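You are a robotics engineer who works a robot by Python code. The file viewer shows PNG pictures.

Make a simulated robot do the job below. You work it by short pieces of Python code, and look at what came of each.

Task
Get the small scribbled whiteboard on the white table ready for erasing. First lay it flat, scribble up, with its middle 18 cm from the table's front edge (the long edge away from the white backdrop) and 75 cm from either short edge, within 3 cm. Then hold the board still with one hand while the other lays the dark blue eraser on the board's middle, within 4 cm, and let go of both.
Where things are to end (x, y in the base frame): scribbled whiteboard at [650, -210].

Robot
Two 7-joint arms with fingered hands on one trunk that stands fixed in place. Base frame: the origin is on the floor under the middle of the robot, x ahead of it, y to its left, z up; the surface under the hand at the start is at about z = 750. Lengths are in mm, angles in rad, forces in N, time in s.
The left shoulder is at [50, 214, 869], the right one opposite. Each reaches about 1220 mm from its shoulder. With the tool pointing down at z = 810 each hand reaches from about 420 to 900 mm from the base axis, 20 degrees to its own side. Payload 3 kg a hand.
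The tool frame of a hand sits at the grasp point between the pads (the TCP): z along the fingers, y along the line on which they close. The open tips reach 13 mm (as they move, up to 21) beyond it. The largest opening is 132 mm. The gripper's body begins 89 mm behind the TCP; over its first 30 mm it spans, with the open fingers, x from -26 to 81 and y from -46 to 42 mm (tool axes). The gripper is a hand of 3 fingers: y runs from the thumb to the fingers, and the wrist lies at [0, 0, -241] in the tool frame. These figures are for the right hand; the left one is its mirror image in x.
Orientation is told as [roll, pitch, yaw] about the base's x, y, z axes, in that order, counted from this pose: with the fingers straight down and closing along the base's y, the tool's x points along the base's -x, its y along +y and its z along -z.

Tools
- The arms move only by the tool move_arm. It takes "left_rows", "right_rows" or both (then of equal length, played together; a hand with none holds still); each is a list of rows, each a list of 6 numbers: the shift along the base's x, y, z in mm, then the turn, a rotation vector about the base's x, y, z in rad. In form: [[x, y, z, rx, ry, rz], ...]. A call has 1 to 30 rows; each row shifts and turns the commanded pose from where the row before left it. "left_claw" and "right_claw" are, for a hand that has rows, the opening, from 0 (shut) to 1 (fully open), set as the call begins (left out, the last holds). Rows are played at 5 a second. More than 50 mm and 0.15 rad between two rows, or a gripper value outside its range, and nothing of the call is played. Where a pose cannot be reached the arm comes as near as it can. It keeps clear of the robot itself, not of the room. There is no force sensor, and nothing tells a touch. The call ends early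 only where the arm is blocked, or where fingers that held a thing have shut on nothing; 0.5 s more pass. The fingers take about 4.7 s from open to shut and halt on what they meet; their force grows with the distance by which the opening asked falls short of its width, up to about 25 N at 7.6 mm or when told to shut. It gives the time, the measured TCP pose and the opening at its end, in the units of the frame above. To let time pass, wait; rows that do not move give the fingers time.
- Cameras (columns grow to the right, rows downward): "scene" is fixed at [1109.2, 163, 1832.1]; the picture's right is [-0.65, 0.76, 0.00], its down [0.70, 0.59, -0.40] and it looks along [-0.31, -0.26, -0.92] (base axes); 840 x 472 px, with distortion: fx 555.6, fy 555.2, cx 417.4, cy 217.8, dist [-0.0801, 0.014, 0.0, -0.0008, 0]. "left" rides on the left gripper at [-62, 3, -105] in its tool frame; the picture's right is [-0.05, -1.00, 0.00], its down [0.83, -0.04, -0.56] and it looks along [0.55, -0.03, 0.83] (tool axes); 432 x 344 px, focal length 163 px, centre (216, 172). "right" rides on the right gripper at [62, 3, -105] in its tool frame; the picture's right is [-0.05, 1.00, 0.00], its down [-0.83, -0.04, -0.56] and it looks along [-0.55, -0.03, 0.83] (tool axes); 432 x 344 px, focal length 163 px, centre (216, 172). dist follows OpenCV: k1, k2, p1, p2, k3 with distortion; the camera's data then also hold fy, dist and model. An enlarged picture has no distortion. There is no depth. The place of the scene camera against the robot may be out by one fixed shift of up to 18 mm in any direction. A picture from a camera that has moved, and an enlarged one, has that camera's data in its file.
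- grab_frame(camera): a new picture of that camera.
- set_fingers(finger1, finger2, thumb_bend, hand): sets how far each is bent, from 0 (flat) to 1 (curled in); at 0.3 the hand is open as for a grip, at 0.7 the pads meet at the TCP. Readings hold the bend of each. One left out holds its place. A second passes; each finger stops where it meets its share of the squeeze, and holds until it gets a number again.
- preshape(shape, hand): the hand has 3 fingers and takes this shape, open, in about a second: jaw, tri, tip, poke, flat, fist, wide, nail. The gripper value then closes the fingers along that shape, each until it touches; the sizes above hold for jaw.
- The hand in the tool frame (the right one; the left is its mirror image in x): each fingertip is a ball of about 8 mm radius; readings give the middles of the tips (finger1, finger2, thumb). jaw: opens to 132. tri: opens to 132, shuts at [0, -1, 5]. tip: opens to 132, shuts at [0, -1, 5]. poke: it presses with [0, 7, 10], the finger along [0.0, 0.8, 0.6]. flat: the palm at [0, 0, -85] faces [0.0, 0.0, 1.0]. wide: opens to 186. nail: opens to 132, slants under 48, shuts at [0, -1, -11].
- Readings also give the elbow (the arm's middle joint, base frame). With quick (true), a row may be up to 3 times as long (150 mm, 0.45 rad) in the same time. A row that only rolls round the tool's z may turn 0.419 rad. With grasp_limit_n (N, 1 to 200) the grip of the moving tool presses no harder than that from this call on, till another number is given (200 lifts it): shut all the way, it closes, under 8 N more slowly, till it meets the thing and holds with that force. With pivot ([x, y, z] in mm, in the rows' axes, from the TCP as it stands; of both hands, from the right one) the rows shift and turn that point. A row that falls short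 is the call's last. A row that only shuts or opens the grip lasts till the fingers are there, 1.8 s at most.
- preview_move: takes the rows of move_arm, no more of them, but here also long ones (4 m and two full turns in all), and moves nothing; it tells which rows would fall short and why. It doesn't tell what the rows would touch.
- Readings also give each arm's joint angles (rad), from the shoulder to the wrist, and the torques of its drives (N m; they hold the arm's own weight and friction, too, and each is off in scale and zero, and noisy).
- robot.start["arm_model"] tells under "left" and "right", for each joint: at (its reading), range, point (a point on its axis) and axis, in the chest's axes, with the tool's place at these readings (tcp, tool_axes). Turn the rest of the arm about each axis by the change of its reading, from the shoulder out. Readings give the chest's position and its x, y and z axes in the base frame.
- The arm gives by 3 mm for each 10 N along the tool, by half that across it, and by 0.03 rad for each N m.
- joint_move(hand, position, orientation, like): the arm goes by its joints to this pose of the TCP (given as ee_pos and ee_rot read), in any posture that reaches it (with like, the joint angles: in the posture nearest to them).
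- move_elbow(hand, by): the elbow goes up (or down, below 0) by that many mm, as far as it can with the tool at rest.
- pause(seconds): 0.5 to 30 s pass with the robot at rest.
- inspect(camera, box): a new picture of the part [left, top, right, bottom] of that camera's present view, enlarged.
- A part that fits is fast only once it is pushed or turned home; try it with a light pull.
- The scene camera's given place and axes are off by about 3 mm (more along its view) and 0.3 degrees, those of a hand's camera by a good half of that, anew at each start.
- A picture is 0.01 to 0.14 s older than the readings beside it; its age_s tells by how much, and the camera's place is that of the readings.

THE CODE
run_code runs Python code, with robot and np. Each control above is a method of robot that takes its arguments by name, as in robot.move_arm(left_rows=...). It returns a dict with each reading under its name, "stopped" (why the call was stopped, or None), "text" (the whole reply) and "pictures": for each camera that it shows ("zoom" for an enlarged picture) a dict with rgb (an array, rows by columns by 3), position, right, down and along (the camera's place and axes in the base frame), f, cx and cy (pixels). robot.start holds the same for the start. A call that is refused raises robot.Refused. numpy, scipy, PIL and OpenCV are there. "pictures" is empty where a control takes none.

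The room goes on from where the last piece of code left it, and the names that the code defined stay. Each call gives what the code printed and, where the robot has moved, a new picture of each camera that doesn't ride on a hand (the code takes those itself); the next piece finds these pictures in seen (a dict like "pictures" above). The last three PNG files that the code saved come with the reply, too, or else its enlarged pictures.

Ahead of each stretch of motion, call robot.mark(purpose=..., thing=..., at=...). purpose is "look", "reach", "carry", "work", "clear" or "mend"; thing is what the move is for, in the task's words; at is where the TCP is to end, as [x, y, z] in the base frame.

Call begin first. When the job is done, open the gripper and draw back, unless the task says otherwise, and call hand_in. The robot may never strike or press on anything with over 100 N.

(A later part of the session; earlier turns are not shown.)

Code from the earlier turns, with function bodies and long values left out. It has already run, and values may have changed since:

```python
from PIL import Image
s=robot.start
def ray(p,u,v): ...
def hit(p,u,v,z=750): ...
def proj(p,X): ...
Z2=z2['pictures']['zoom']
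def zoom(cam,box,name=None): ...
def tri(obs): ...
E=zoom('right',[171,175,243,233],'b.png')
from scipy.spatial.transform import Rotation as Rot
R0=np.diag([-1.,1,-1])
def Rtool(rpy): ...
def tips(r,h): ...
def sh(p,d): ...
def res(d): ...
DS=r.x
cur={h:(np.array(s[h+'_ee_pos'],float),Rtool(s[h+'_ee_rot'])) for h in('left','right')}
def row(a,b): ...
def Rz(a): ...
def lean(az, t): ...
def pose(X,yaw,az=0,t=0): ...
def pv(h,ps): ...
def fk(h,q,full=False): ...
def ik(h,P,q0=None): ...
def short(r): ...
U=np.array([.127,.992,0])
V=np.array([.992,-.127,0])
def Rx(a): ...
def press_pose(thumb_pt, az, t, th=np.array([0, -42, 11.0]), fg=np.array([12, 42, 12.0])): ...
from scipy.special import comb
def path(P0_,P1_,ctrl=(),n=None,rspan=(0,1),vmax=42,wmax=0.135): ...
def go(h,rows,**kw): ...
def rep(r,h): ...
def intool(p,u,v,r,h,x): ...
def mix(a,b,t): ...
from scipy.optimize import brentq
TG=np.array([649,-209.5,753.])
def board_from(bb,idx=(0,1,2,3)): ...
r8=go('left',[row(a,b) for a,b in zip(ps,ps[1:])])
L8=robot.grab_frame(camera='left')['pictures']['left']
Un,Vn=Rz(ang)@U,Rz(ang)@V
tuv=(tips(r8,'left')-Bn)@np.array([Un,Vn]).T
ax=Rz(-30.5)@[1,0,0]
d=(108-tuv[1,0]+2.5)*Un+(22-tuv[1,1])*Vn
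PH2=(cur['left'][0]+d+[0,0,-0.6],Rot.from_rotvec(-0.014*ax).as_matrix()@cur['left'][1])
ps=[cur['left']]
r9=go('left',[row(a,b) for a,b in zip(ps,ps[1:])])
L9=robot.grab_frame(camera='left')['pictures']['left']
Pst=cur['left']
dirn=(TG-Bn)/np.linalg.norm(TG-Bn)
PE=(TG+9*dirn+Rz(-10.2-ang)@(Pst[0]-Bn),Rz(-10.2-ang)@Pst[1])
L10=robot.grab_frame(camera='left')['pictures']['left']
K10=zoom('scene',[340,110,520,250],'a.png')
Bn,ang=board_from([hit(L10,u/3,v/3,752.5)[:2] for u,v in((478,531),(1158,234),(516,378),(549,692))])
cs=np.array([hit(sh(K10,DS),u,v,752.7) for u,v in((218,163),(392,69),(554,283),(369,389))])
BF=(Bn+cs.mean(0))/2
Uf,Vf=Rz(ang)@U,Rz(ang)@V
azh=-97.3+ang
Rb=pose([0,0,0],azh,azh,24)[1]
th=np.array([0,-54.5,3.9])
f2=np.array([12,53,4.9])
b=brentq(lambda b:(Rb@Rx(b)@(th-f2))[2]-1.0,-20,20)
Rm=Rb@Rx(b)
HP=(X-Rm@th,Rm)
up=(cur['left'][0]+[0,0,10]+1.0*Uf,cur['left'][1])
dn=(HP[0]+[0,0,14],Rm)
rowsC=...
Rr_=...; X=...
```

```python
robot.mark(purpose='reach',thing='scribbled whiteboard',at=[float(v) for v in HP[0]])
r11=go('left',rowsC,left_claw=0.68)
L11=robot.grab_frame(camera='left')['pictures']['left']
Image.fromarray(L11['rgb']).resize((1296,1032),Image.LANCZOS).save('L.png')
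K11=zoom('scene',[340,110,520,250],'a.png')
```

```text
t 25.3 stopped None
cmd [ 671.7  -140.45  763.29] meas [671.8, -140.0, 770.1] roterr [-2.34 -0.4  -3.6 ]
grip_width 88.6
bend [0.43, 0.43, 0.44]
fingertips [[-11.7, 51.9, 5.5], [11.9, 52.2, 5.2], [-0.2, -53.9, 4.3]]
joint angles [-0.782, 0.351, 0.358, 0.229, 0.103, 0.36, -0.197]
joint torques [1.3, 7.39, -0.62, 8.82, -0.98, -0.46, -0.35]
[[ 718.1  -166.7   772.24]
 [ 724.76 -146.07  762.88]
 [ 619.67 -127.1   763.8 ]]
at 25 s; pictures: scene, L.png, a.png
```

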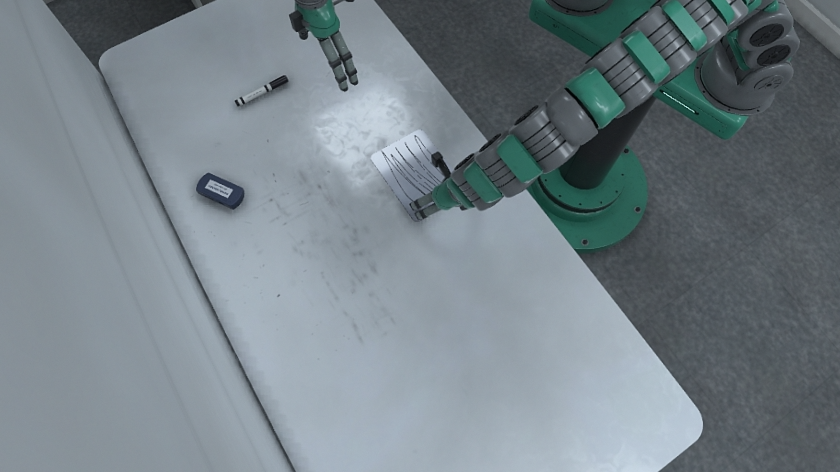

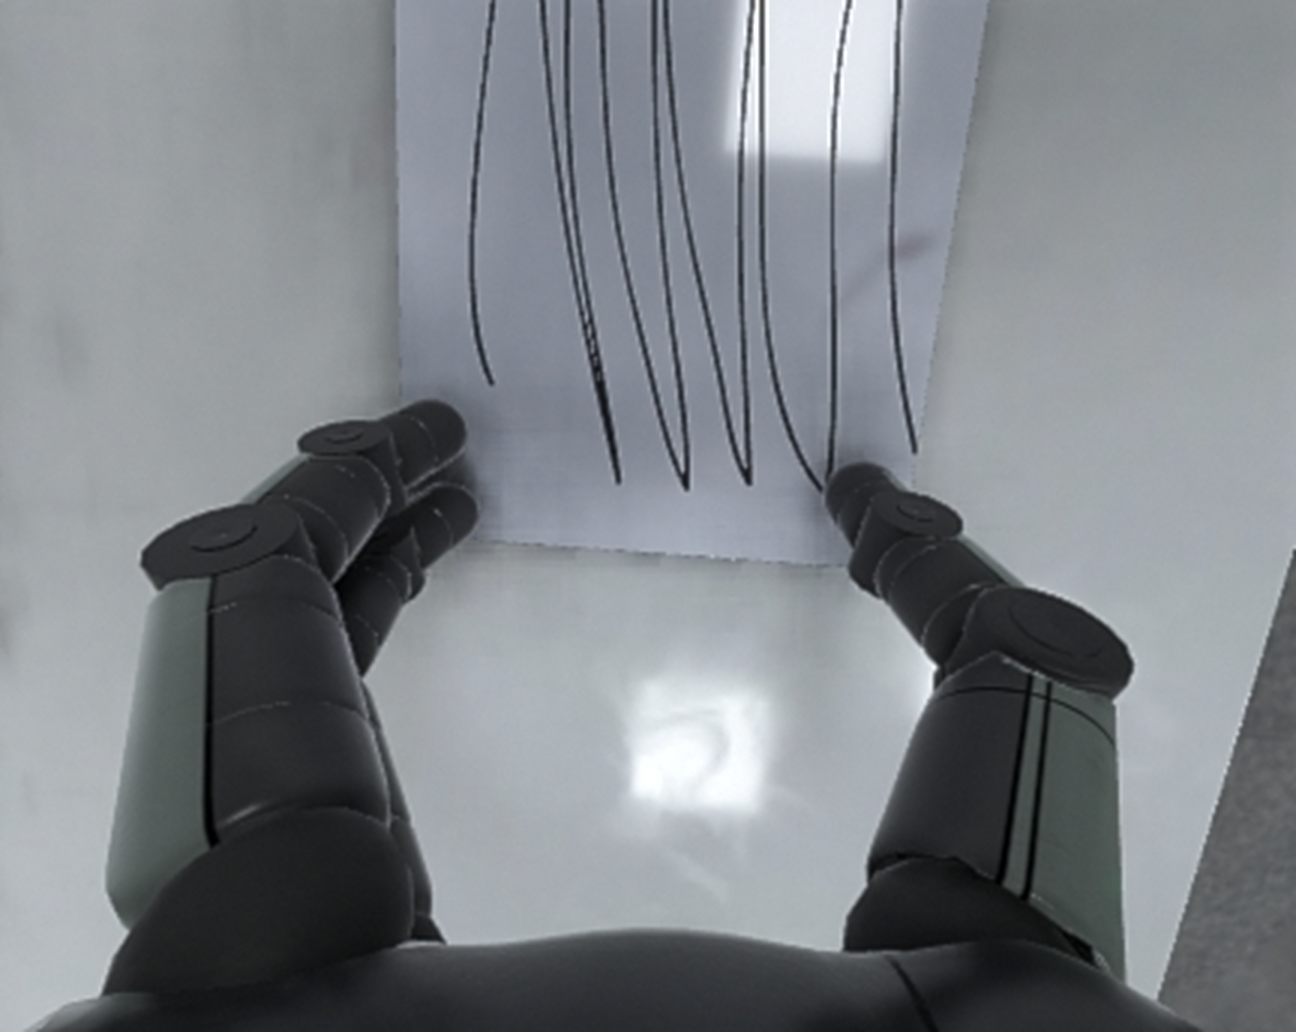

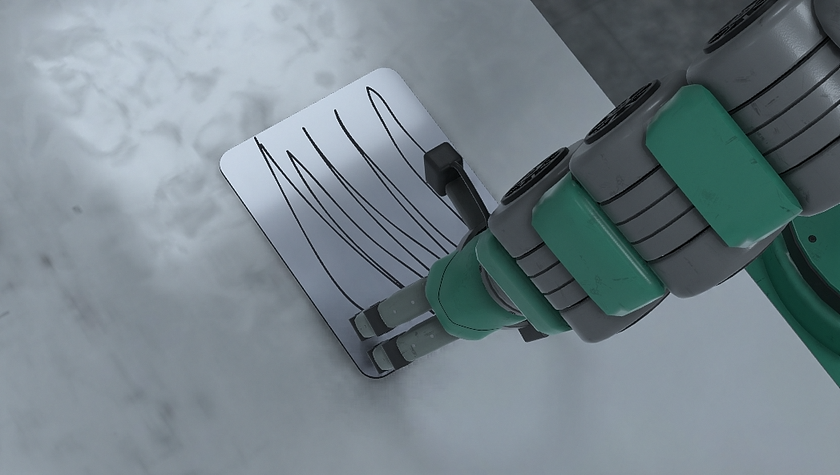

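```python
EC=np.array([964.9,-516.0,750]);EU=Rz(105.3)@[1,0,0];EV=Rz(15.3)@[1,0,0];EUV=np.array([EU,EV]).T
for uv,z in(((283,168),771.5),((556,300),771.5),((567,322),754),((511,369),754),((590,247),754)): print((hit(sh(Z2,DS),*uv,z)-EC)@EUV)
azE,tE=11,41
Rb=pose([0,0,0],azE-180,azE,tE)[1]
th=np.array([0,-62,4.]);fl=np.array([-12,60,5.]);fu=np.array([12,60,5.])
bE=brentq(lambda b:(Rb@Rx(b)@(th-fl))[2]-3.5,-20,20);RE=Rb@Rx(bE)
X=EC-RE@[0,-0.5,4.5];X[2]=760.5-(RE@fl)[2];GP=(X,RE)
print(bE,X,[(X+RE@t)[2] for t in(th,fl,fu)],[(X+RE@t-EC)@EUV for t in(th,fl,fu)])
preG=(X-45*RE[:,2]+[0,0,12],RE)
def ease(n,k=3):
    v=np.ones(n)
    for i in range(k): v[i]=v[-1-i]=(i+1)/(k+1)
    return np.r_[0,np.cumsum(v)/v.sum()]
def bez(pts,e):
    k=len(pts)-1;return sum(comb(k,i)*e**i*(1-e)**(k-i)*np.array(pts[i],float) for i in range(k+1))
y0=np.degrees(s['right_ee_rot'][2])
ps=[cur['right']]+[(bez([cur['right'][0],preG[0]-110*RE[:,2]+[0,0,20],preG[0]],e),lean(azE,tE*e)@Rz(y0+(azE-180-y0)*e)@R0@Rx(bE*e)) for e in ease(23)[1:]]
rowsD=[row(a,b) for a,b in zip(ps,ps[1:])];a=np.array(rowsD);print(np.linalg.norm(a[:,:3],axis=1).max(),np.linalg.norm(a[:,3:],axis=1).max())
print(robot.preview_move(right_rows=rowsD+[row(preG,GP),[8,-3,0,0,0,0]])['text'])
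```

```text
[-54.16  -1.8 ]
[52.3  1.4]
[50.62  1.68]
[43.21 23.64]
[ 42.84 -24.72]
-3.1915901380015628 [ 962.04 -516.81  769.62] [np.float64(764.0), np.float64(760.5), np.float64(776.2454166957722)] [array([61.12,  6.52]), array([-59.44, -15.44]), array([-60.8 ,   2.62])]
21.96948461757122 0.14326066793712416
every row is in reach
right fingertips at the last pose, as now bent (base frame): [[993.0, -591.0, 776.0], [975.0, -594.0, 760.0], [960.0, -445.0, 763.0]]
at 25 s; pictures: scene
```

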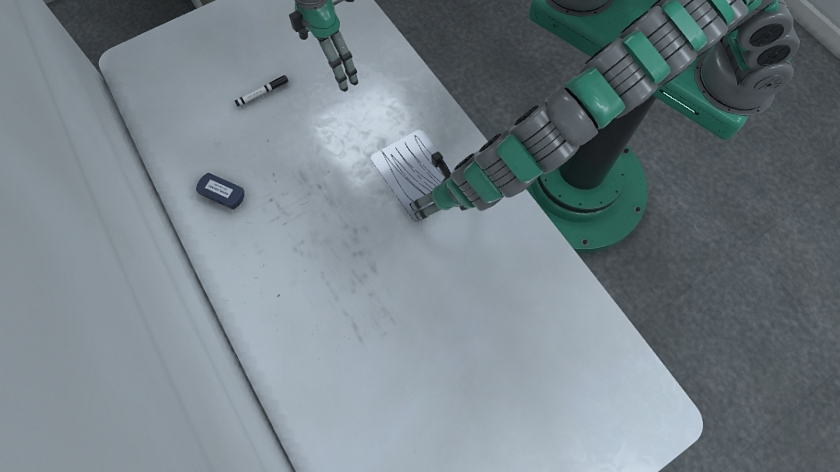

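```python
for azE in (15,14,13,12):
    Rb=pose([0,0,0],azE-180,azE,tE)[1]
    bE=brentq(lambda b:(Rb@Rx(b)@(th-fl))[2]-3.5,-20,20);RE=Rb@Rx(bE)
    X=EC-RE@[0,-0.5,4.5];X[2]=760.5-(RE@fl)[2];GP=(X,RE)
    preG=(X-45*RE[:,2]+[0,0,12],RE)
    ps=[cur['right']]+[(bez([cur['right'][0],preG[0]-110*RE[:,2]+[0,0,20],preG[0]],e),lean(azE,tE*e)@Rz(y0+(azE-180-y0)*e)@R0@Rx(bE*e)) for e in ease(23)[1:]]
    rowsD=[row(a,b) for a,b in zip(ps,ps[1:])]
    t=robot.preview_move(right_rows=rowsD+[row(preG,GP),[8,-3,0,0,0,0]])['text'];print(azE,t,[(X+RE@q-EC)@EUV for q in(th,fl,fu)])
    if t.startswith('every row'): break
assert t.startswith('every row')
robot.mark(purpose='reach',thing='dark blue eraser',at=[float(v) for v in GP[0]])
r12=go('right',rowsD,right_claw=1.0)
R12=robot.grab_frame(camera='right')['pictures']['right']
Image.fromarray(R12['rgb']).resize((1296,1032),Image.LANCZOS).save('R.png')
c=proj(R12,EC+[0,0,20]);J12=zoom('right',[c[0]-80,max(0,c[1]-64),c[0]+80,max(0,c[1]-64)+128]);Image.fromarray(J12['rgb']).resize((1296,1032),Image.LANCZOS).save('a.png')
```

```text
15 every row is in reach
right fingertips at the last pose, as now bent (base frame): [[998.0, -589.0, 776.0], [980.0, -594.0, 760.0], [955.0, -446.0, 763.0]] [array([61.42,  2.24]), array([-60.38, -11.26]), array([-60.47,   6.86])]
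t 30.2 stopped None
cmd [ 932.98 -522.22  815.53] meas [932.8, -521.4, 815.4] roterr [ 3.37 -4.71  0.57]
grip_width 131.8
bend [0.3, 0.3, 0.3]
fingertips [[11.4, 73.7, 4.7], [-12.4, 74.4, 4.9], [0.2, -74.9, 4.1]]
joint angles [0.117, 0.475, 0.25, 0.07, 0.536, 0.318, 0.49]
joint torques [-1.09, -25.8, -0.13, -6.45, 0.81, -0.46, 0.07]
[[ 960.6  -590.41  822.33]
 [ 943.62 -595.68  806.5 ]
 [ 918.87 -447.93  809.48]]
at 30 s; pictures: scene, R.png, a.png
```

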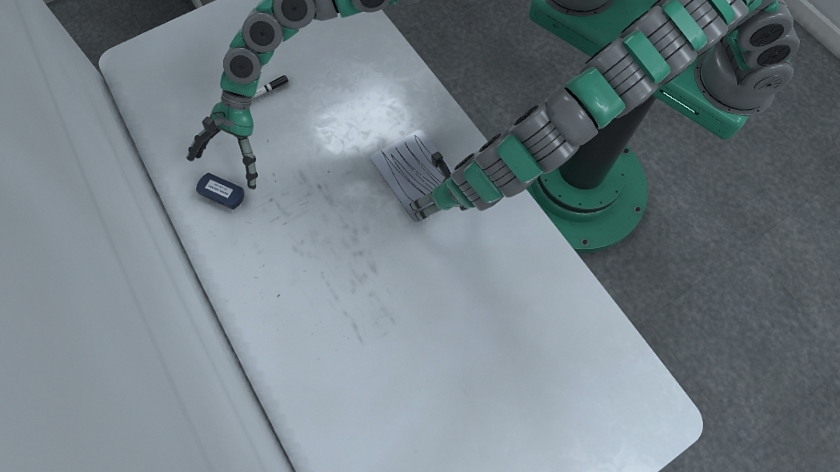

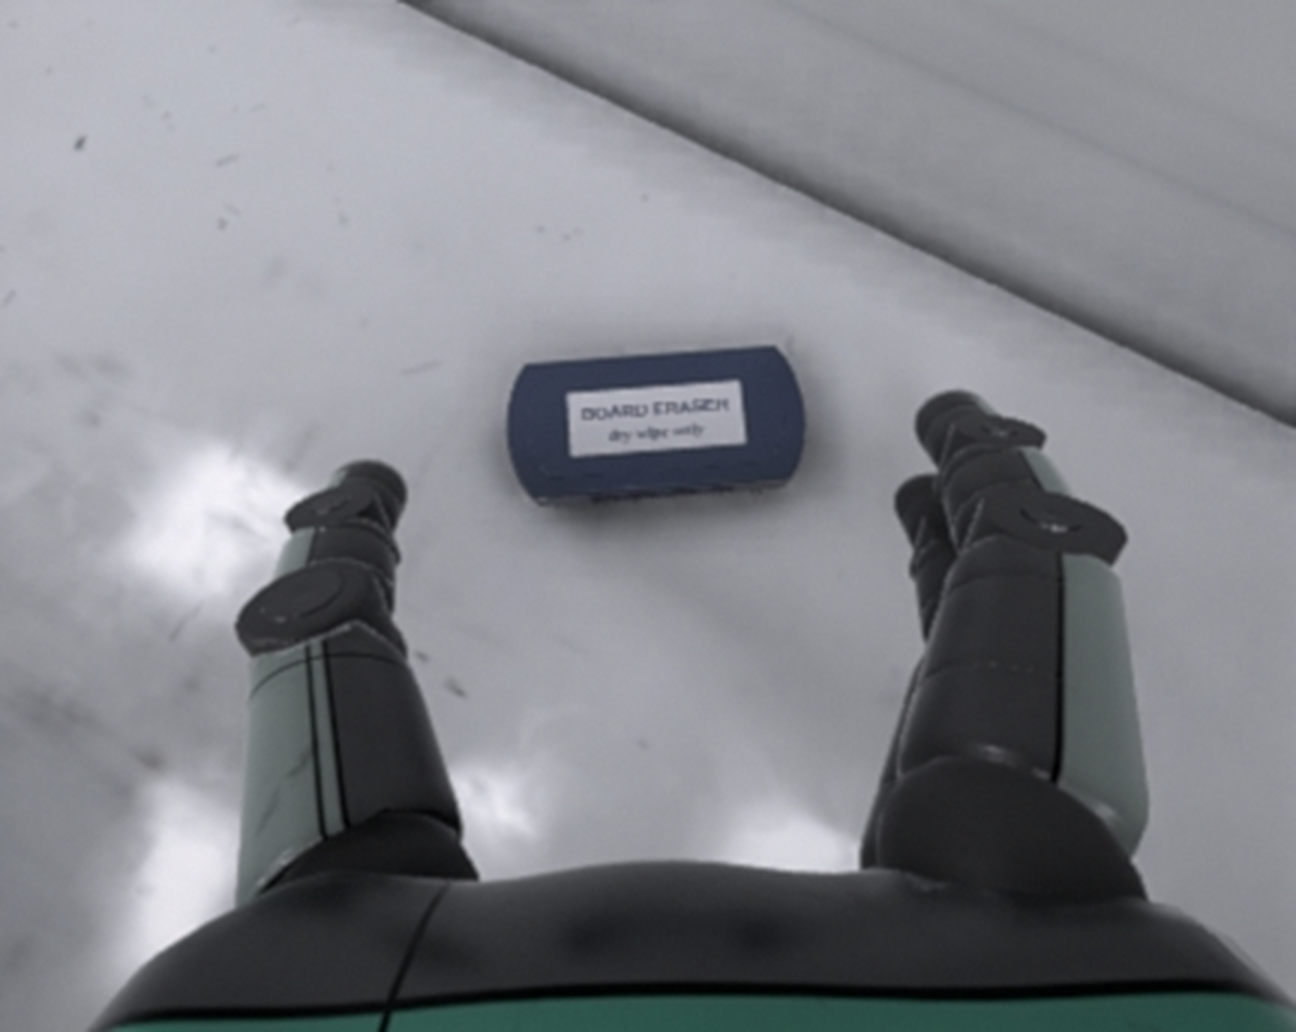

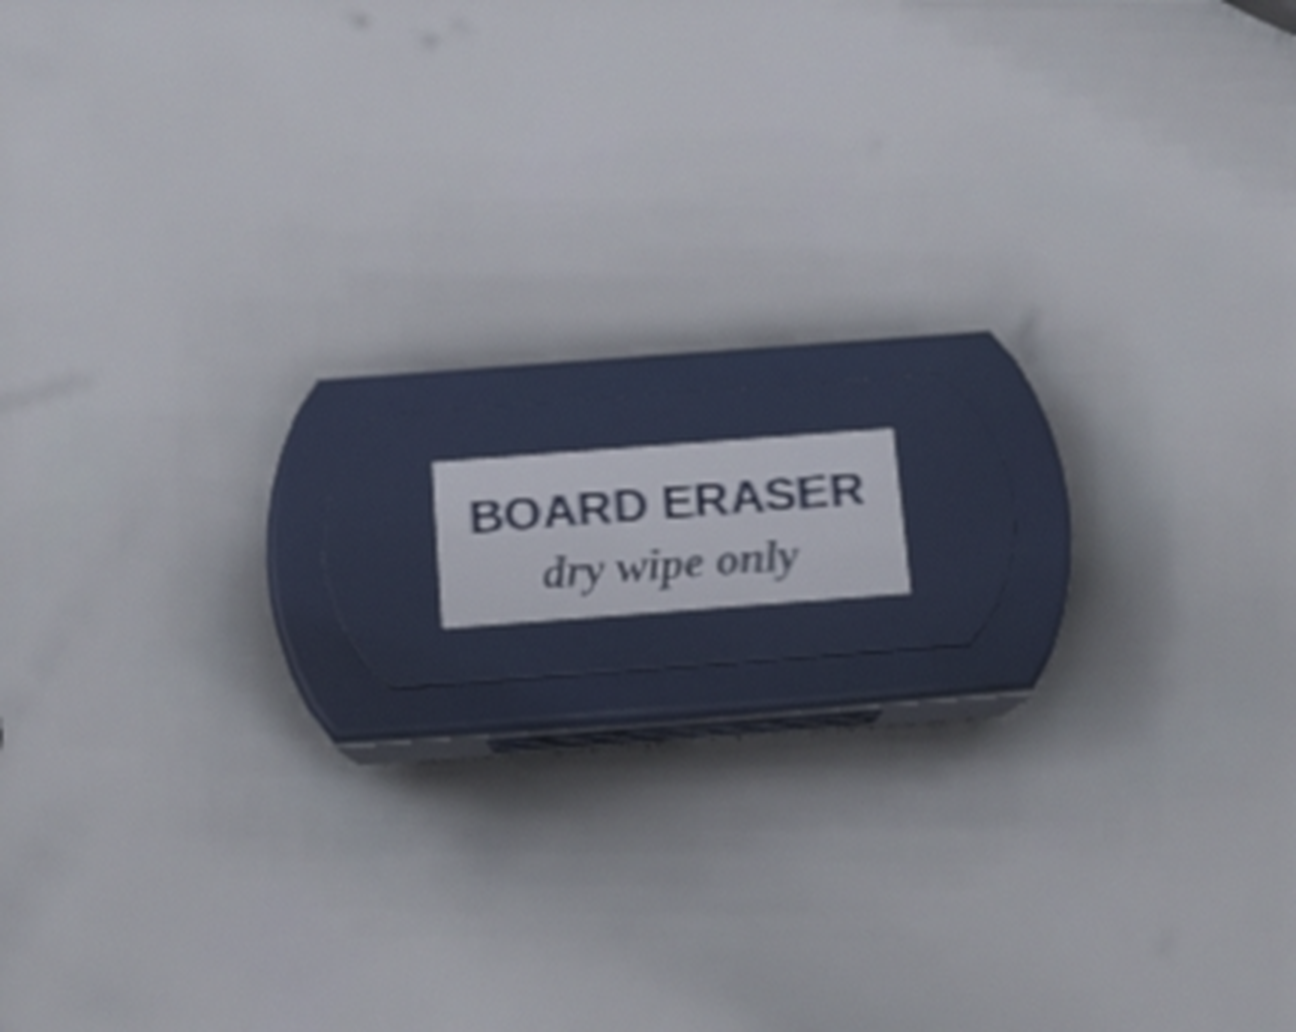

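```python
lab=[((910,592),(356,167),(154,195)),((893,428),(318,222),(179,222)),((432,462),(475,292),(277,182)),((442,629),(511,237),(255,154))]
Q=[]
for a,b_,c in lab:
    Q.append(hit(J12,a[0]/3,a[1]/3,774.5));print(Q[-1],tri([(J12,a[0]/3,a[1]/3),(E,*c)]),tri([(J12,a[0]/3,a[1]/3),(sh(Z2,DS),*b_)]))
print((np.mean(Q,0)-EC)@EUV)
for uv in((267,560),(1071,520),(318,380),(990,332),(1034,686),(337,743)): print((hit(J12,uv[0]/3,uv[1]/3,772)-EC)@EUV)
for t in tips(r12,'right'): print(proj(R12,t)*3)
```

```text
[ 960.48 -549.27  774.5 ] (array([ 961.12, -548.21,  773.92]), [1.2, 1.2]) (array([ 961.61, -549.94,  772.21]), [0.5, 0.5])
[ 981.24 -543.73  774.5 ] (array([ 982.3 , -542.02,  774.2 ]), [2.0, 2.0]) (array([ 982.9 , -544.4 ,  771.69]), [0.5, 0.5])
[ 965.9  -487.26  774.5 ] (array([ 967.8 , -485.4 ,  772.27]), [1.6, 1.6]) (array([ 967.11, -486.77,  771.89]), [0.3, 0.3])
[ 944.97 -492.95  774.5 ] (array([ 946.21, -491.34,  772.79]), [1.5, 1.5]) (array([ 946.06, -492.62,  771.88]), [0.5, 0.5])
[-1.76 -2.3 ]
[49.39 -1.74]
[-53.03  -4.57]
[41.82 21.78]
[-45.63  21.51]
[-45.73 -25.68]
[ 41.71 -25.95]
[957.6  416.13]
[933.08 500.72]
[358.91 486.6 ]
at 30 s; pictures: none, as the robot has not moved
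```

```python
EC2=EC-1.3*EU-0.3*EV
Rb=pose([0,0,0],15.3-180,15.3,41)[1]
bE=brentq(lambda b:(Rb@Rx(b)@(th-fl))[2]-4.7,-20,20);RE=Rb@Rx(bE)
X=EC2-RE@[0,-0.3,4.5];X[2]=759.2-(RE@fl)[2];GP=(X,RE)
rowsE=path(cur['right'],GP,[X+[-6,-1.5,18]],n=6)
t=robot.preview_move(right_rows=rowsE)['text'];print(t);assert t.startswith('every')
robot.mark(purpose='reach',thing='dark blue eraser',at=[float(v) for v in GP[0]])
r13=go('right',rowsE)
tt=tips(r13,'right');print((tt-EC2)@EUV)
if r13['stopped'] is None and abs(tt[1,2]-759)<2.5 and np.linalg.norm(np.array(r13['right_ee_pos'])[:2]-GP[0][:2])<3:
    r14=go('right',[[0]*6],right_claw=0.0,grasp_limit_n=12)
R14=robot.grab_frame(camera='right')['pictures']['right']
Image.fromarray(R14['rgb']).resize((1296,1032),Image.LANCZOS).save('R.png')
K14=zoom('scene',[180,145,260,225],'a.png')
```

```text
every row is in reach
right fingertips at the last pose, as now bent (base frame): [[991.0, -587.0, 774.0], [973.0, -592.0, 759.0], [946.0, -445.0, 762.0]]
t 31.8 stopped None
cmd [ 962.13 -518.22  768.91] meas [961.1, -518.6, 768.7] roterr [ 0.13 -1.43  0.33]
grip_width 131.8
bend [0.3, 0.3, 0.3]
fingertips [[11.4, 73.7, 4.7], [-12.4, 74.4, 4.9], [0.2, -74.9, 4.1]]
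joint angles [0.223, 0.56, 0.164, -0.026, 0.571, 0.358, 0.63]
joint torques [-0.8, -25.23, 1.44, -6.09, 0.81, -0.47, 0.08]
[[ 989.88 -587.27  775.04]
 [ 972.87 -592.67  759.27]
 [ 946.14 -445.29  763.32]]
[[-74.03   5.59]
 [-74.75 -12.24]
 [ 74.45   0.87]]
t 34.3 stopped None
cmd [ 962.13 -518.22  768.91] meas [961.1, -518.8, 768.7] roterr [-5.23 -1.87 -2.26]
grip_width 98.9
bend [0.4, 0.41, 0.4]
fingertips [[12.0, 56.9, 6.0], [-12.0, 56.2, 4.5], [0.0, -59.9, 4.2]]
joint angles [0.215, 0.557, 0.169, -0.019, 0.571, 0.353, 0.62]
joint torques [0.28, -20.28, 2.47, -1.9, 0.48, 0.48, 0.22]
[[ 987.03 -570.9   774.2 ]
 [ 968.45 -575.24  759.55]
 [ 949.77 -460.08  763.28]]
at 34 s; pictures: scene, R.png, a.png
```

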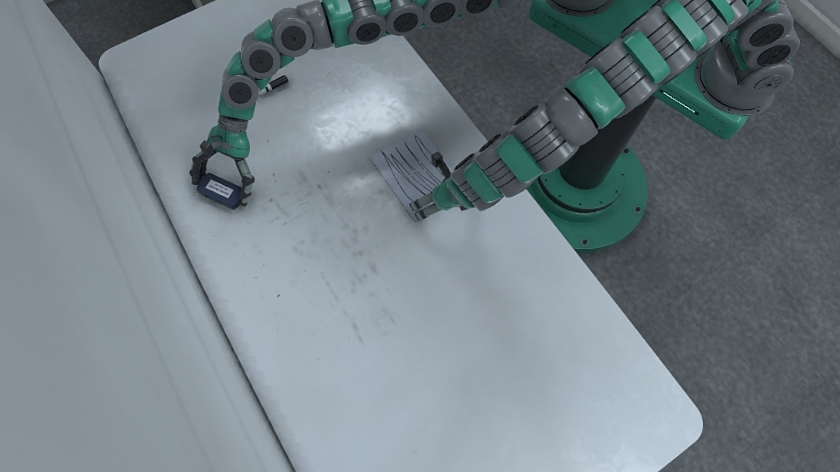

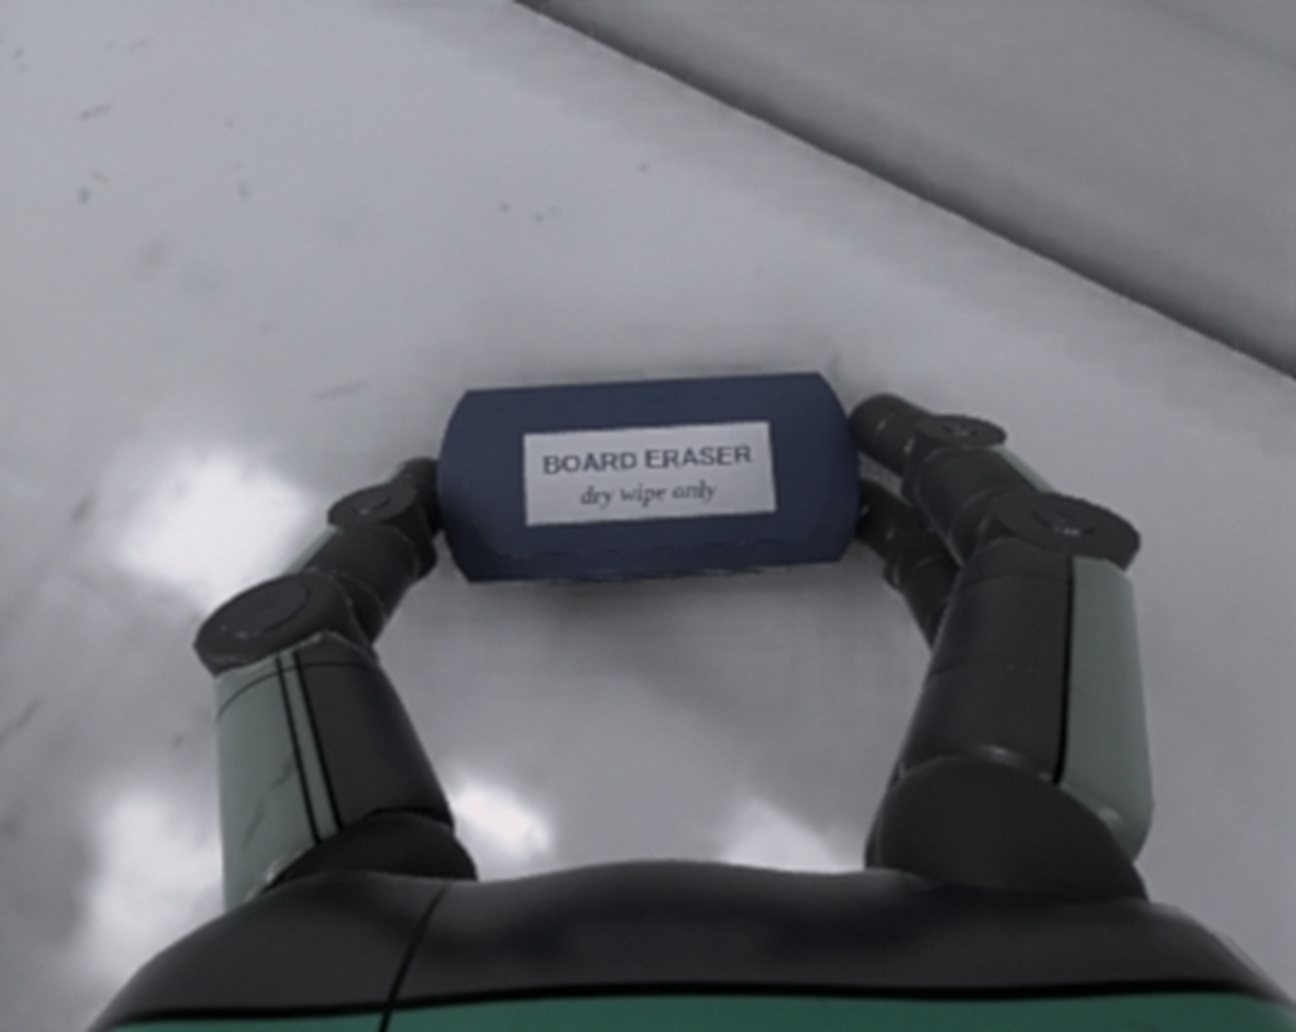

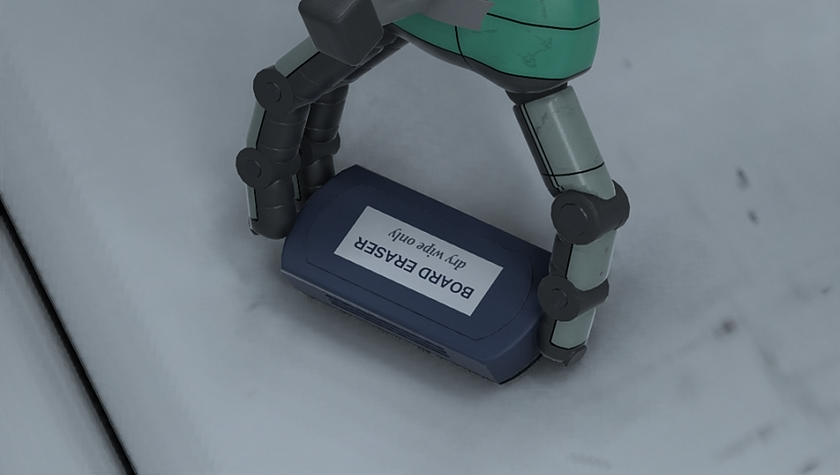

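```python
sh11=np.mean([hit(sh(K11,DS),*a,752.7)-hit(sh(K10,DS),*b_,752.7) for a,b_ in(((256,137),(259,143)),((369,87),(372,93)),((288,151),(290,157)))],0)
BF2=BF+sh11;print('board',BF2)
turn=73.1-15.3
off=Rz(turn)@(GP[0]-EC2)
PP=(np.r_[BF2[:2]+off[:2],GP[0][2]+2.7],Rz(turn)@GP[1])
lift=(GP[0]+[-4,2,18],GP[1]);preP=(PP[0]+[0,0,12]-2*Uf,PP[1])
rowsF=path(lift,preP,[lift[0]+[-25,12,50],preP[0]+[0,0,55]-25*Uf],vmax=36,rspan=(0.03,0.9))
print(len(rowsF),robot.preview_move(right_rows=[row(cur['right'],lift)]+rowsF+[row(preP,PP)])['text'])
robot.mark(purpose='carry',thing='dark blue eraser',at=[float(v) for v in PP[0]])
r15=go('right',[[0,0,4,0,0,0],[-1.5,.7,6,0,0,0],[-2.5,1.3,8,0,0,0]])
R15=robot.grab_frame(camera='right')['pictures']['right']
Image.fromarray(R15['rgb']).resize((1296,1032),Image.LANCZOS).save('R.png')
K15=zoom('scene',[180,145,260,225],'a.png')
```

```text
board [ 647.39 -216.28  752.5 ]
23 every row is in reach
right fingertips at the last pose, as now bent (base frame): [[704.0, -225.0, 776.0], [697.0, -243.0, 761.0], [590.0, -198.0, 766.0]]
t 35.4 stopped None
cmd [ 958.13 -516.22  786.91] meas [956.7, -517.2, 785.4] roterr [-3.05 -1.27 -2.29]
grip_width 98.0
bend [0.4, 0.41, 0.4]
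fingertips [[12.0, 56.9, 6.0], [-12.0, 56.2, 4.5], [0.0, -59.9, 4.2]]
joint angles [0.195, 0.531, 0.182, 0.007, 0.562, 0.344, 0.59]
joint torques [-0.04, -26.43, 1.55, -5.8, 0.7, -0.78, 0.15]
[[ 982.64 -569.32  790.77]
 [ 964.04 -573.62  776.12]
 [ 945.37 -458.47  780.11]]
at 35 s; pictures: scene, R.png, a.png
```

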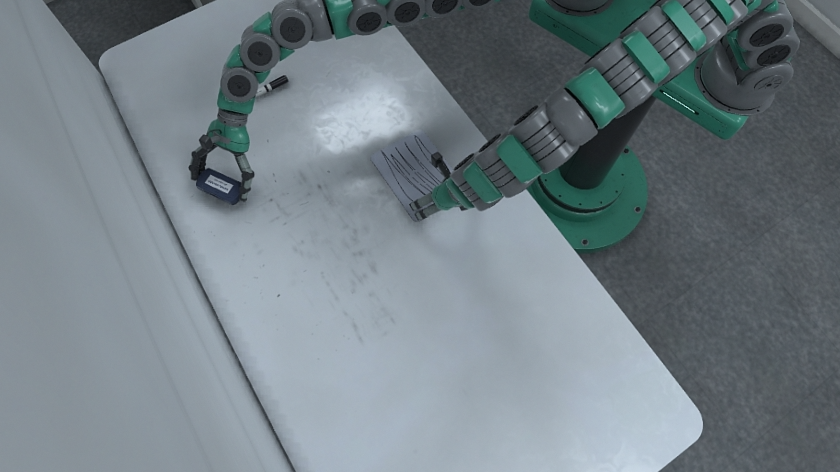

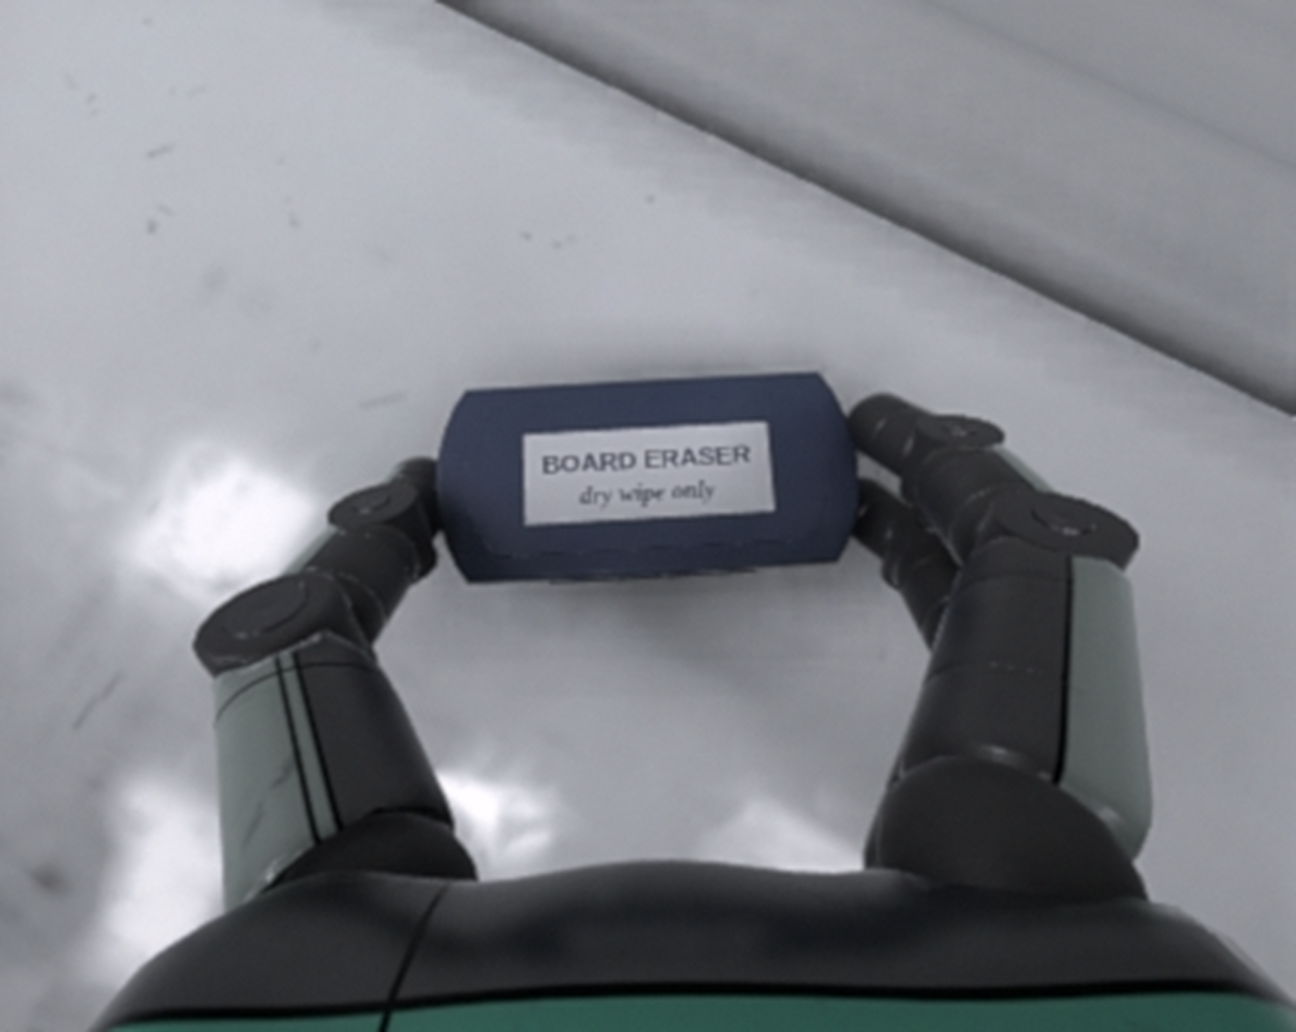

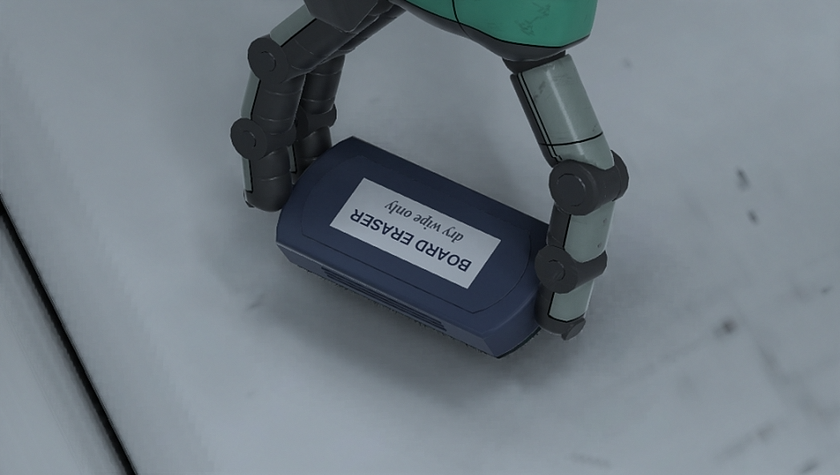

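```python
robot.mark(purpose='carry',thing='dark blue eraser',at=[float(v) for v in PP[0]])
rowsF=path(cur['right'],preP,[lift[0]+[-50,30,45],preP[0]+[15,-10,50]-30*Uf],vmax=40,rspan=(0.03,0.9))
r16=go('right',rowsF)
print(r16['left_ee_pos'],r16['left_joint torques'])
R16=robot.grab_frame(camera='right')['pictures']['right']
Image.fromarray(R16['rgb']).resize((1296,1032),Image.LANCZOS).save('R.png')
K16=zoom('scene',[340,110,520,250],'a.png')
```

```text
t 39.4 stopped stopped in row 16 (right hand): the held thing left the tool; the commanded pose is now the measured one
cmd [ 646.05 -221.06  783.61] meas [671.2, -256.4, 805.3] roterr [  2.81  -5.27 -96.75]
grip_width 59.7
bend [0.51, 0.56, 0.5]
fingertips [[11.3, 39.0, 4.7], [-11.8, 31.4, 5.1], [-0.6, -42.4, 3.8]]
joint angles [0.15, 0.267, 0.311, 0.4, 0.417, 0.267, -0.511]
joint torques [-0.88, -18.65, -1.96, -2.62, 0.72, 0.17, 0.15]
[[ 711.39 -261.64  810.63]
 [ 697.99 -274.39  794.82]
 [ 633.45 -237.3   800.52]]
[672.3, -139.4, 770.3] [0.1, -11.24, -2.77, -0.48, 0.6, 0.5, -0.42]
at 40 s; pictures: scene, R.png, a.png
```

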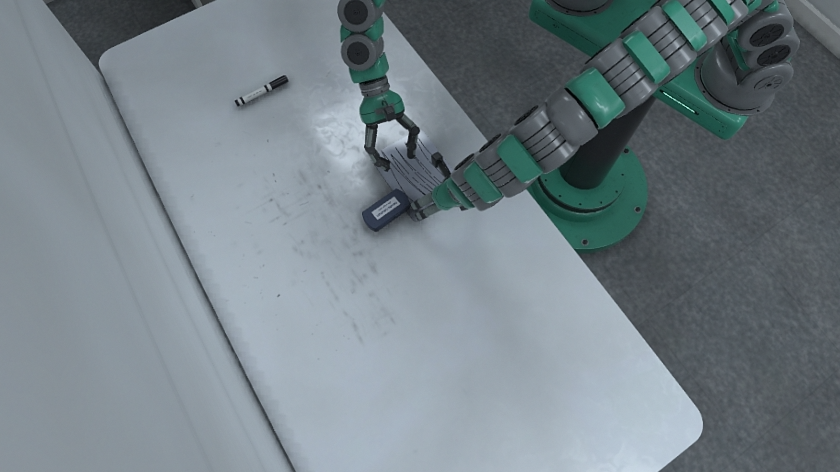

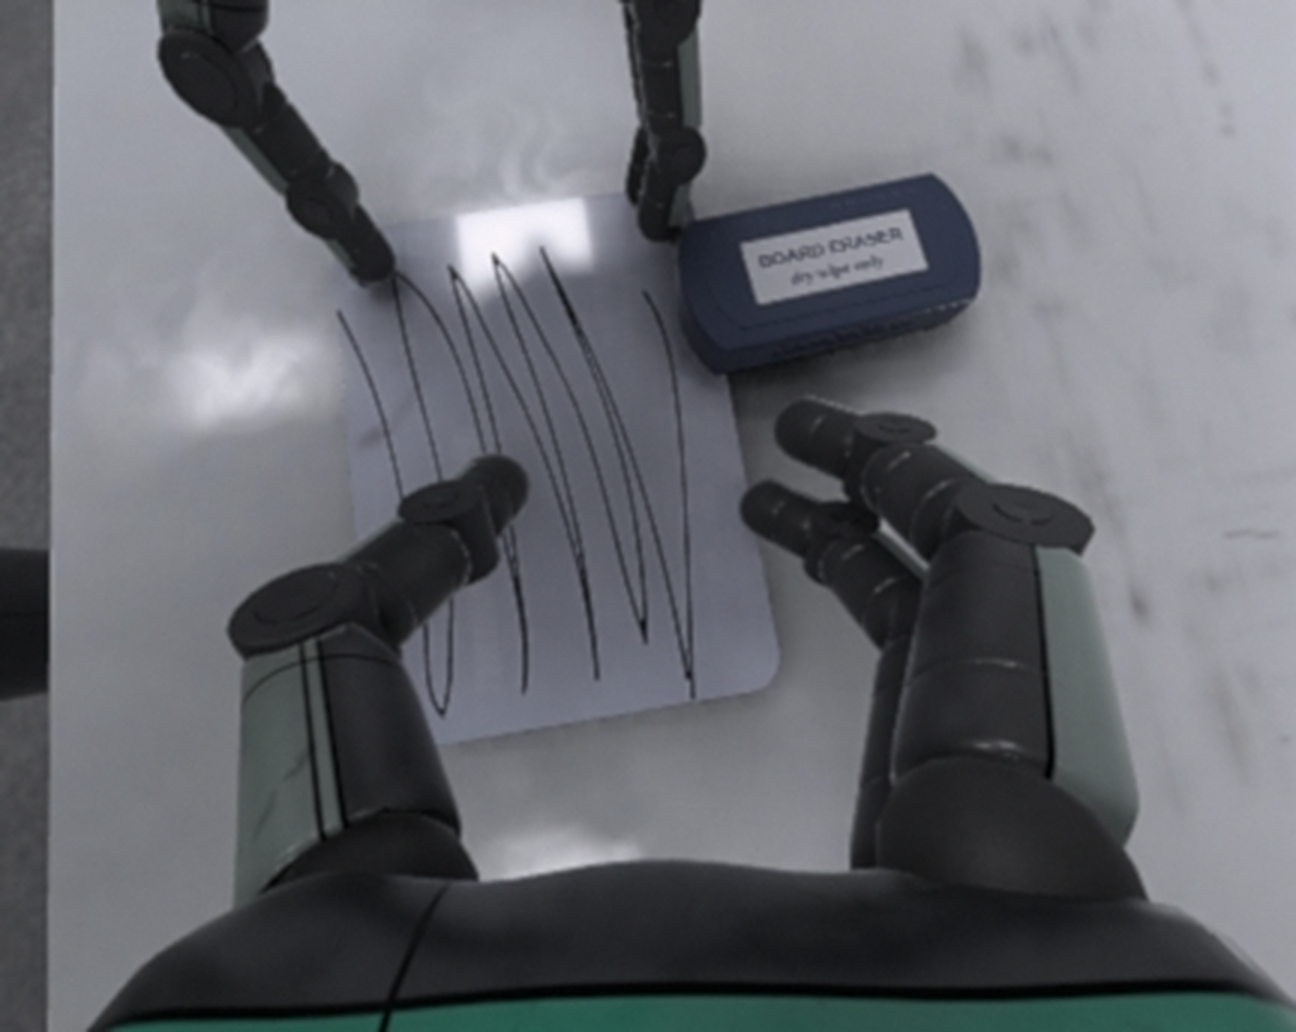

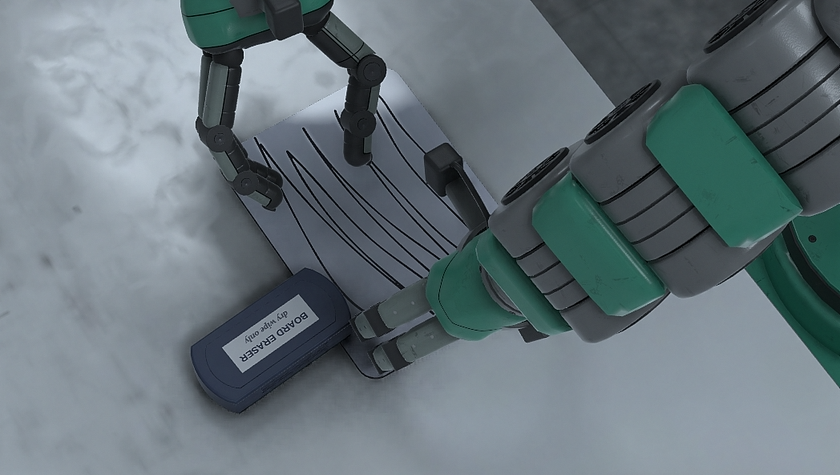

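```python
for r in (r11,r12,r13,r15,r16): print(r['left_ee_pos'],r['left_ee_rot'],r['left_joint torques'])
print(r16['text'])
left_cmd_old=cur['left']
cur['right']=(np.array(r16['right_ee_pos']),Rtool(r16['right_ee_rot']))
J16=zoom('right',[200,35,340,146]);Image.fromarray(J16['rgb']).resize((1296,1032),Image.LANCZOS).save('a.png')
K16b=zoom('scene',[330,170,470,249]);Image.fromarray(K16b['rgb']).resize((1680,950),Image.LANCZOS).save('b.png')
L16=robot.grab_frame(camera='left')['pictures']['left']
Image.fromarray(L16['rgb']).resize((1296,1032),Image.LANCZOS).save('L.png')
```

```text
[671.8, -140.0, 770.1] [0.05, -0.421, -1.87] [1.3, 7.39, -0.62, 8.82, -0.98, -0.46, -0.35]
[671.7, -139.8, 770.1] [0.052, -0.418, -1.868] [0.62, 7.61, -0.77, 8.21, -0.71, -0.88, -0.42]
[671.8, -139.8, 770.0] [0.052, -0.42, -1.867] [0.6, 7.19, -0.98, 8.53, -0.67, -0.36, -0.42]
[672.0, -139.7, 770.2] [0.049, -0.421, -1.869] [0.1, 7.0, -0.94, 10.02, -0.76, -0.14, -0.39]
[672.3, -139.4, 770.3] [0.05, -0.419, -1.868] [0.1, -11.24, -2.77, -0.48, 0.6, 0.5, -0.42]
t: 39.4
left_ee_pos: [672.3, -139.4, 770.3]
left_ee_rot: [0.05, -0.419, -1.868]
left_grip_width: 90.2
left_shape: jaw
left_bend: [0.43, 0.44, 0.43]
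left_fingertips: [[-11.7, 51.9, 5.5], [12.2, 51.0, 6.4], [-0.3, -52.9, 5.2]]
left_joint angles: [-0.78, 0.349, 0.356, 0.229, 0.103, 0.36, -0.195]
left_joint torques: [0.1, -11.24, -2.77, -0.48, 0.6, 0.5, -0.42]
left_elbow: [505.7, 55.4, 1177.8]
right_ee_pos: [671.2, -256.4, 805.3]
right_ee_rot: [0.048, 0.72, -1.959]
right_grip_width: 59.7
right_shape: jaw
right_bend: [0.51, 0.56, 0.5]
right_fingertips: [[11.3, 39.0, 4.7], [-11.8, 31.4, 5.1], [-0.6, -42.4, 3.8]]
right_joint angles: [0.15, 0.267, 0.311, 0.4, 0.417, 0.267, -0.511]
right_joint torques: [-0.88, -18.65, -1.96, -2.62, 0.72, 0.17, 0.15]
right_elbow: [427.0, -428.2, 1212.4]
right joints allow a turn about the tool's z of: [3.665, -2.793]
chest position: [-0.6, -0.1, 953.4]
chest axes: [[1.0, 0.0, 0.0], [0.0, 1.0, 0.0], [0.0, 0.0, 1.0]]
stopped in row 16 (right hand): the held thing left the tool; the commanded pose is now the measured one
at 41 s; pictures: a.png, b.png, L.png
```

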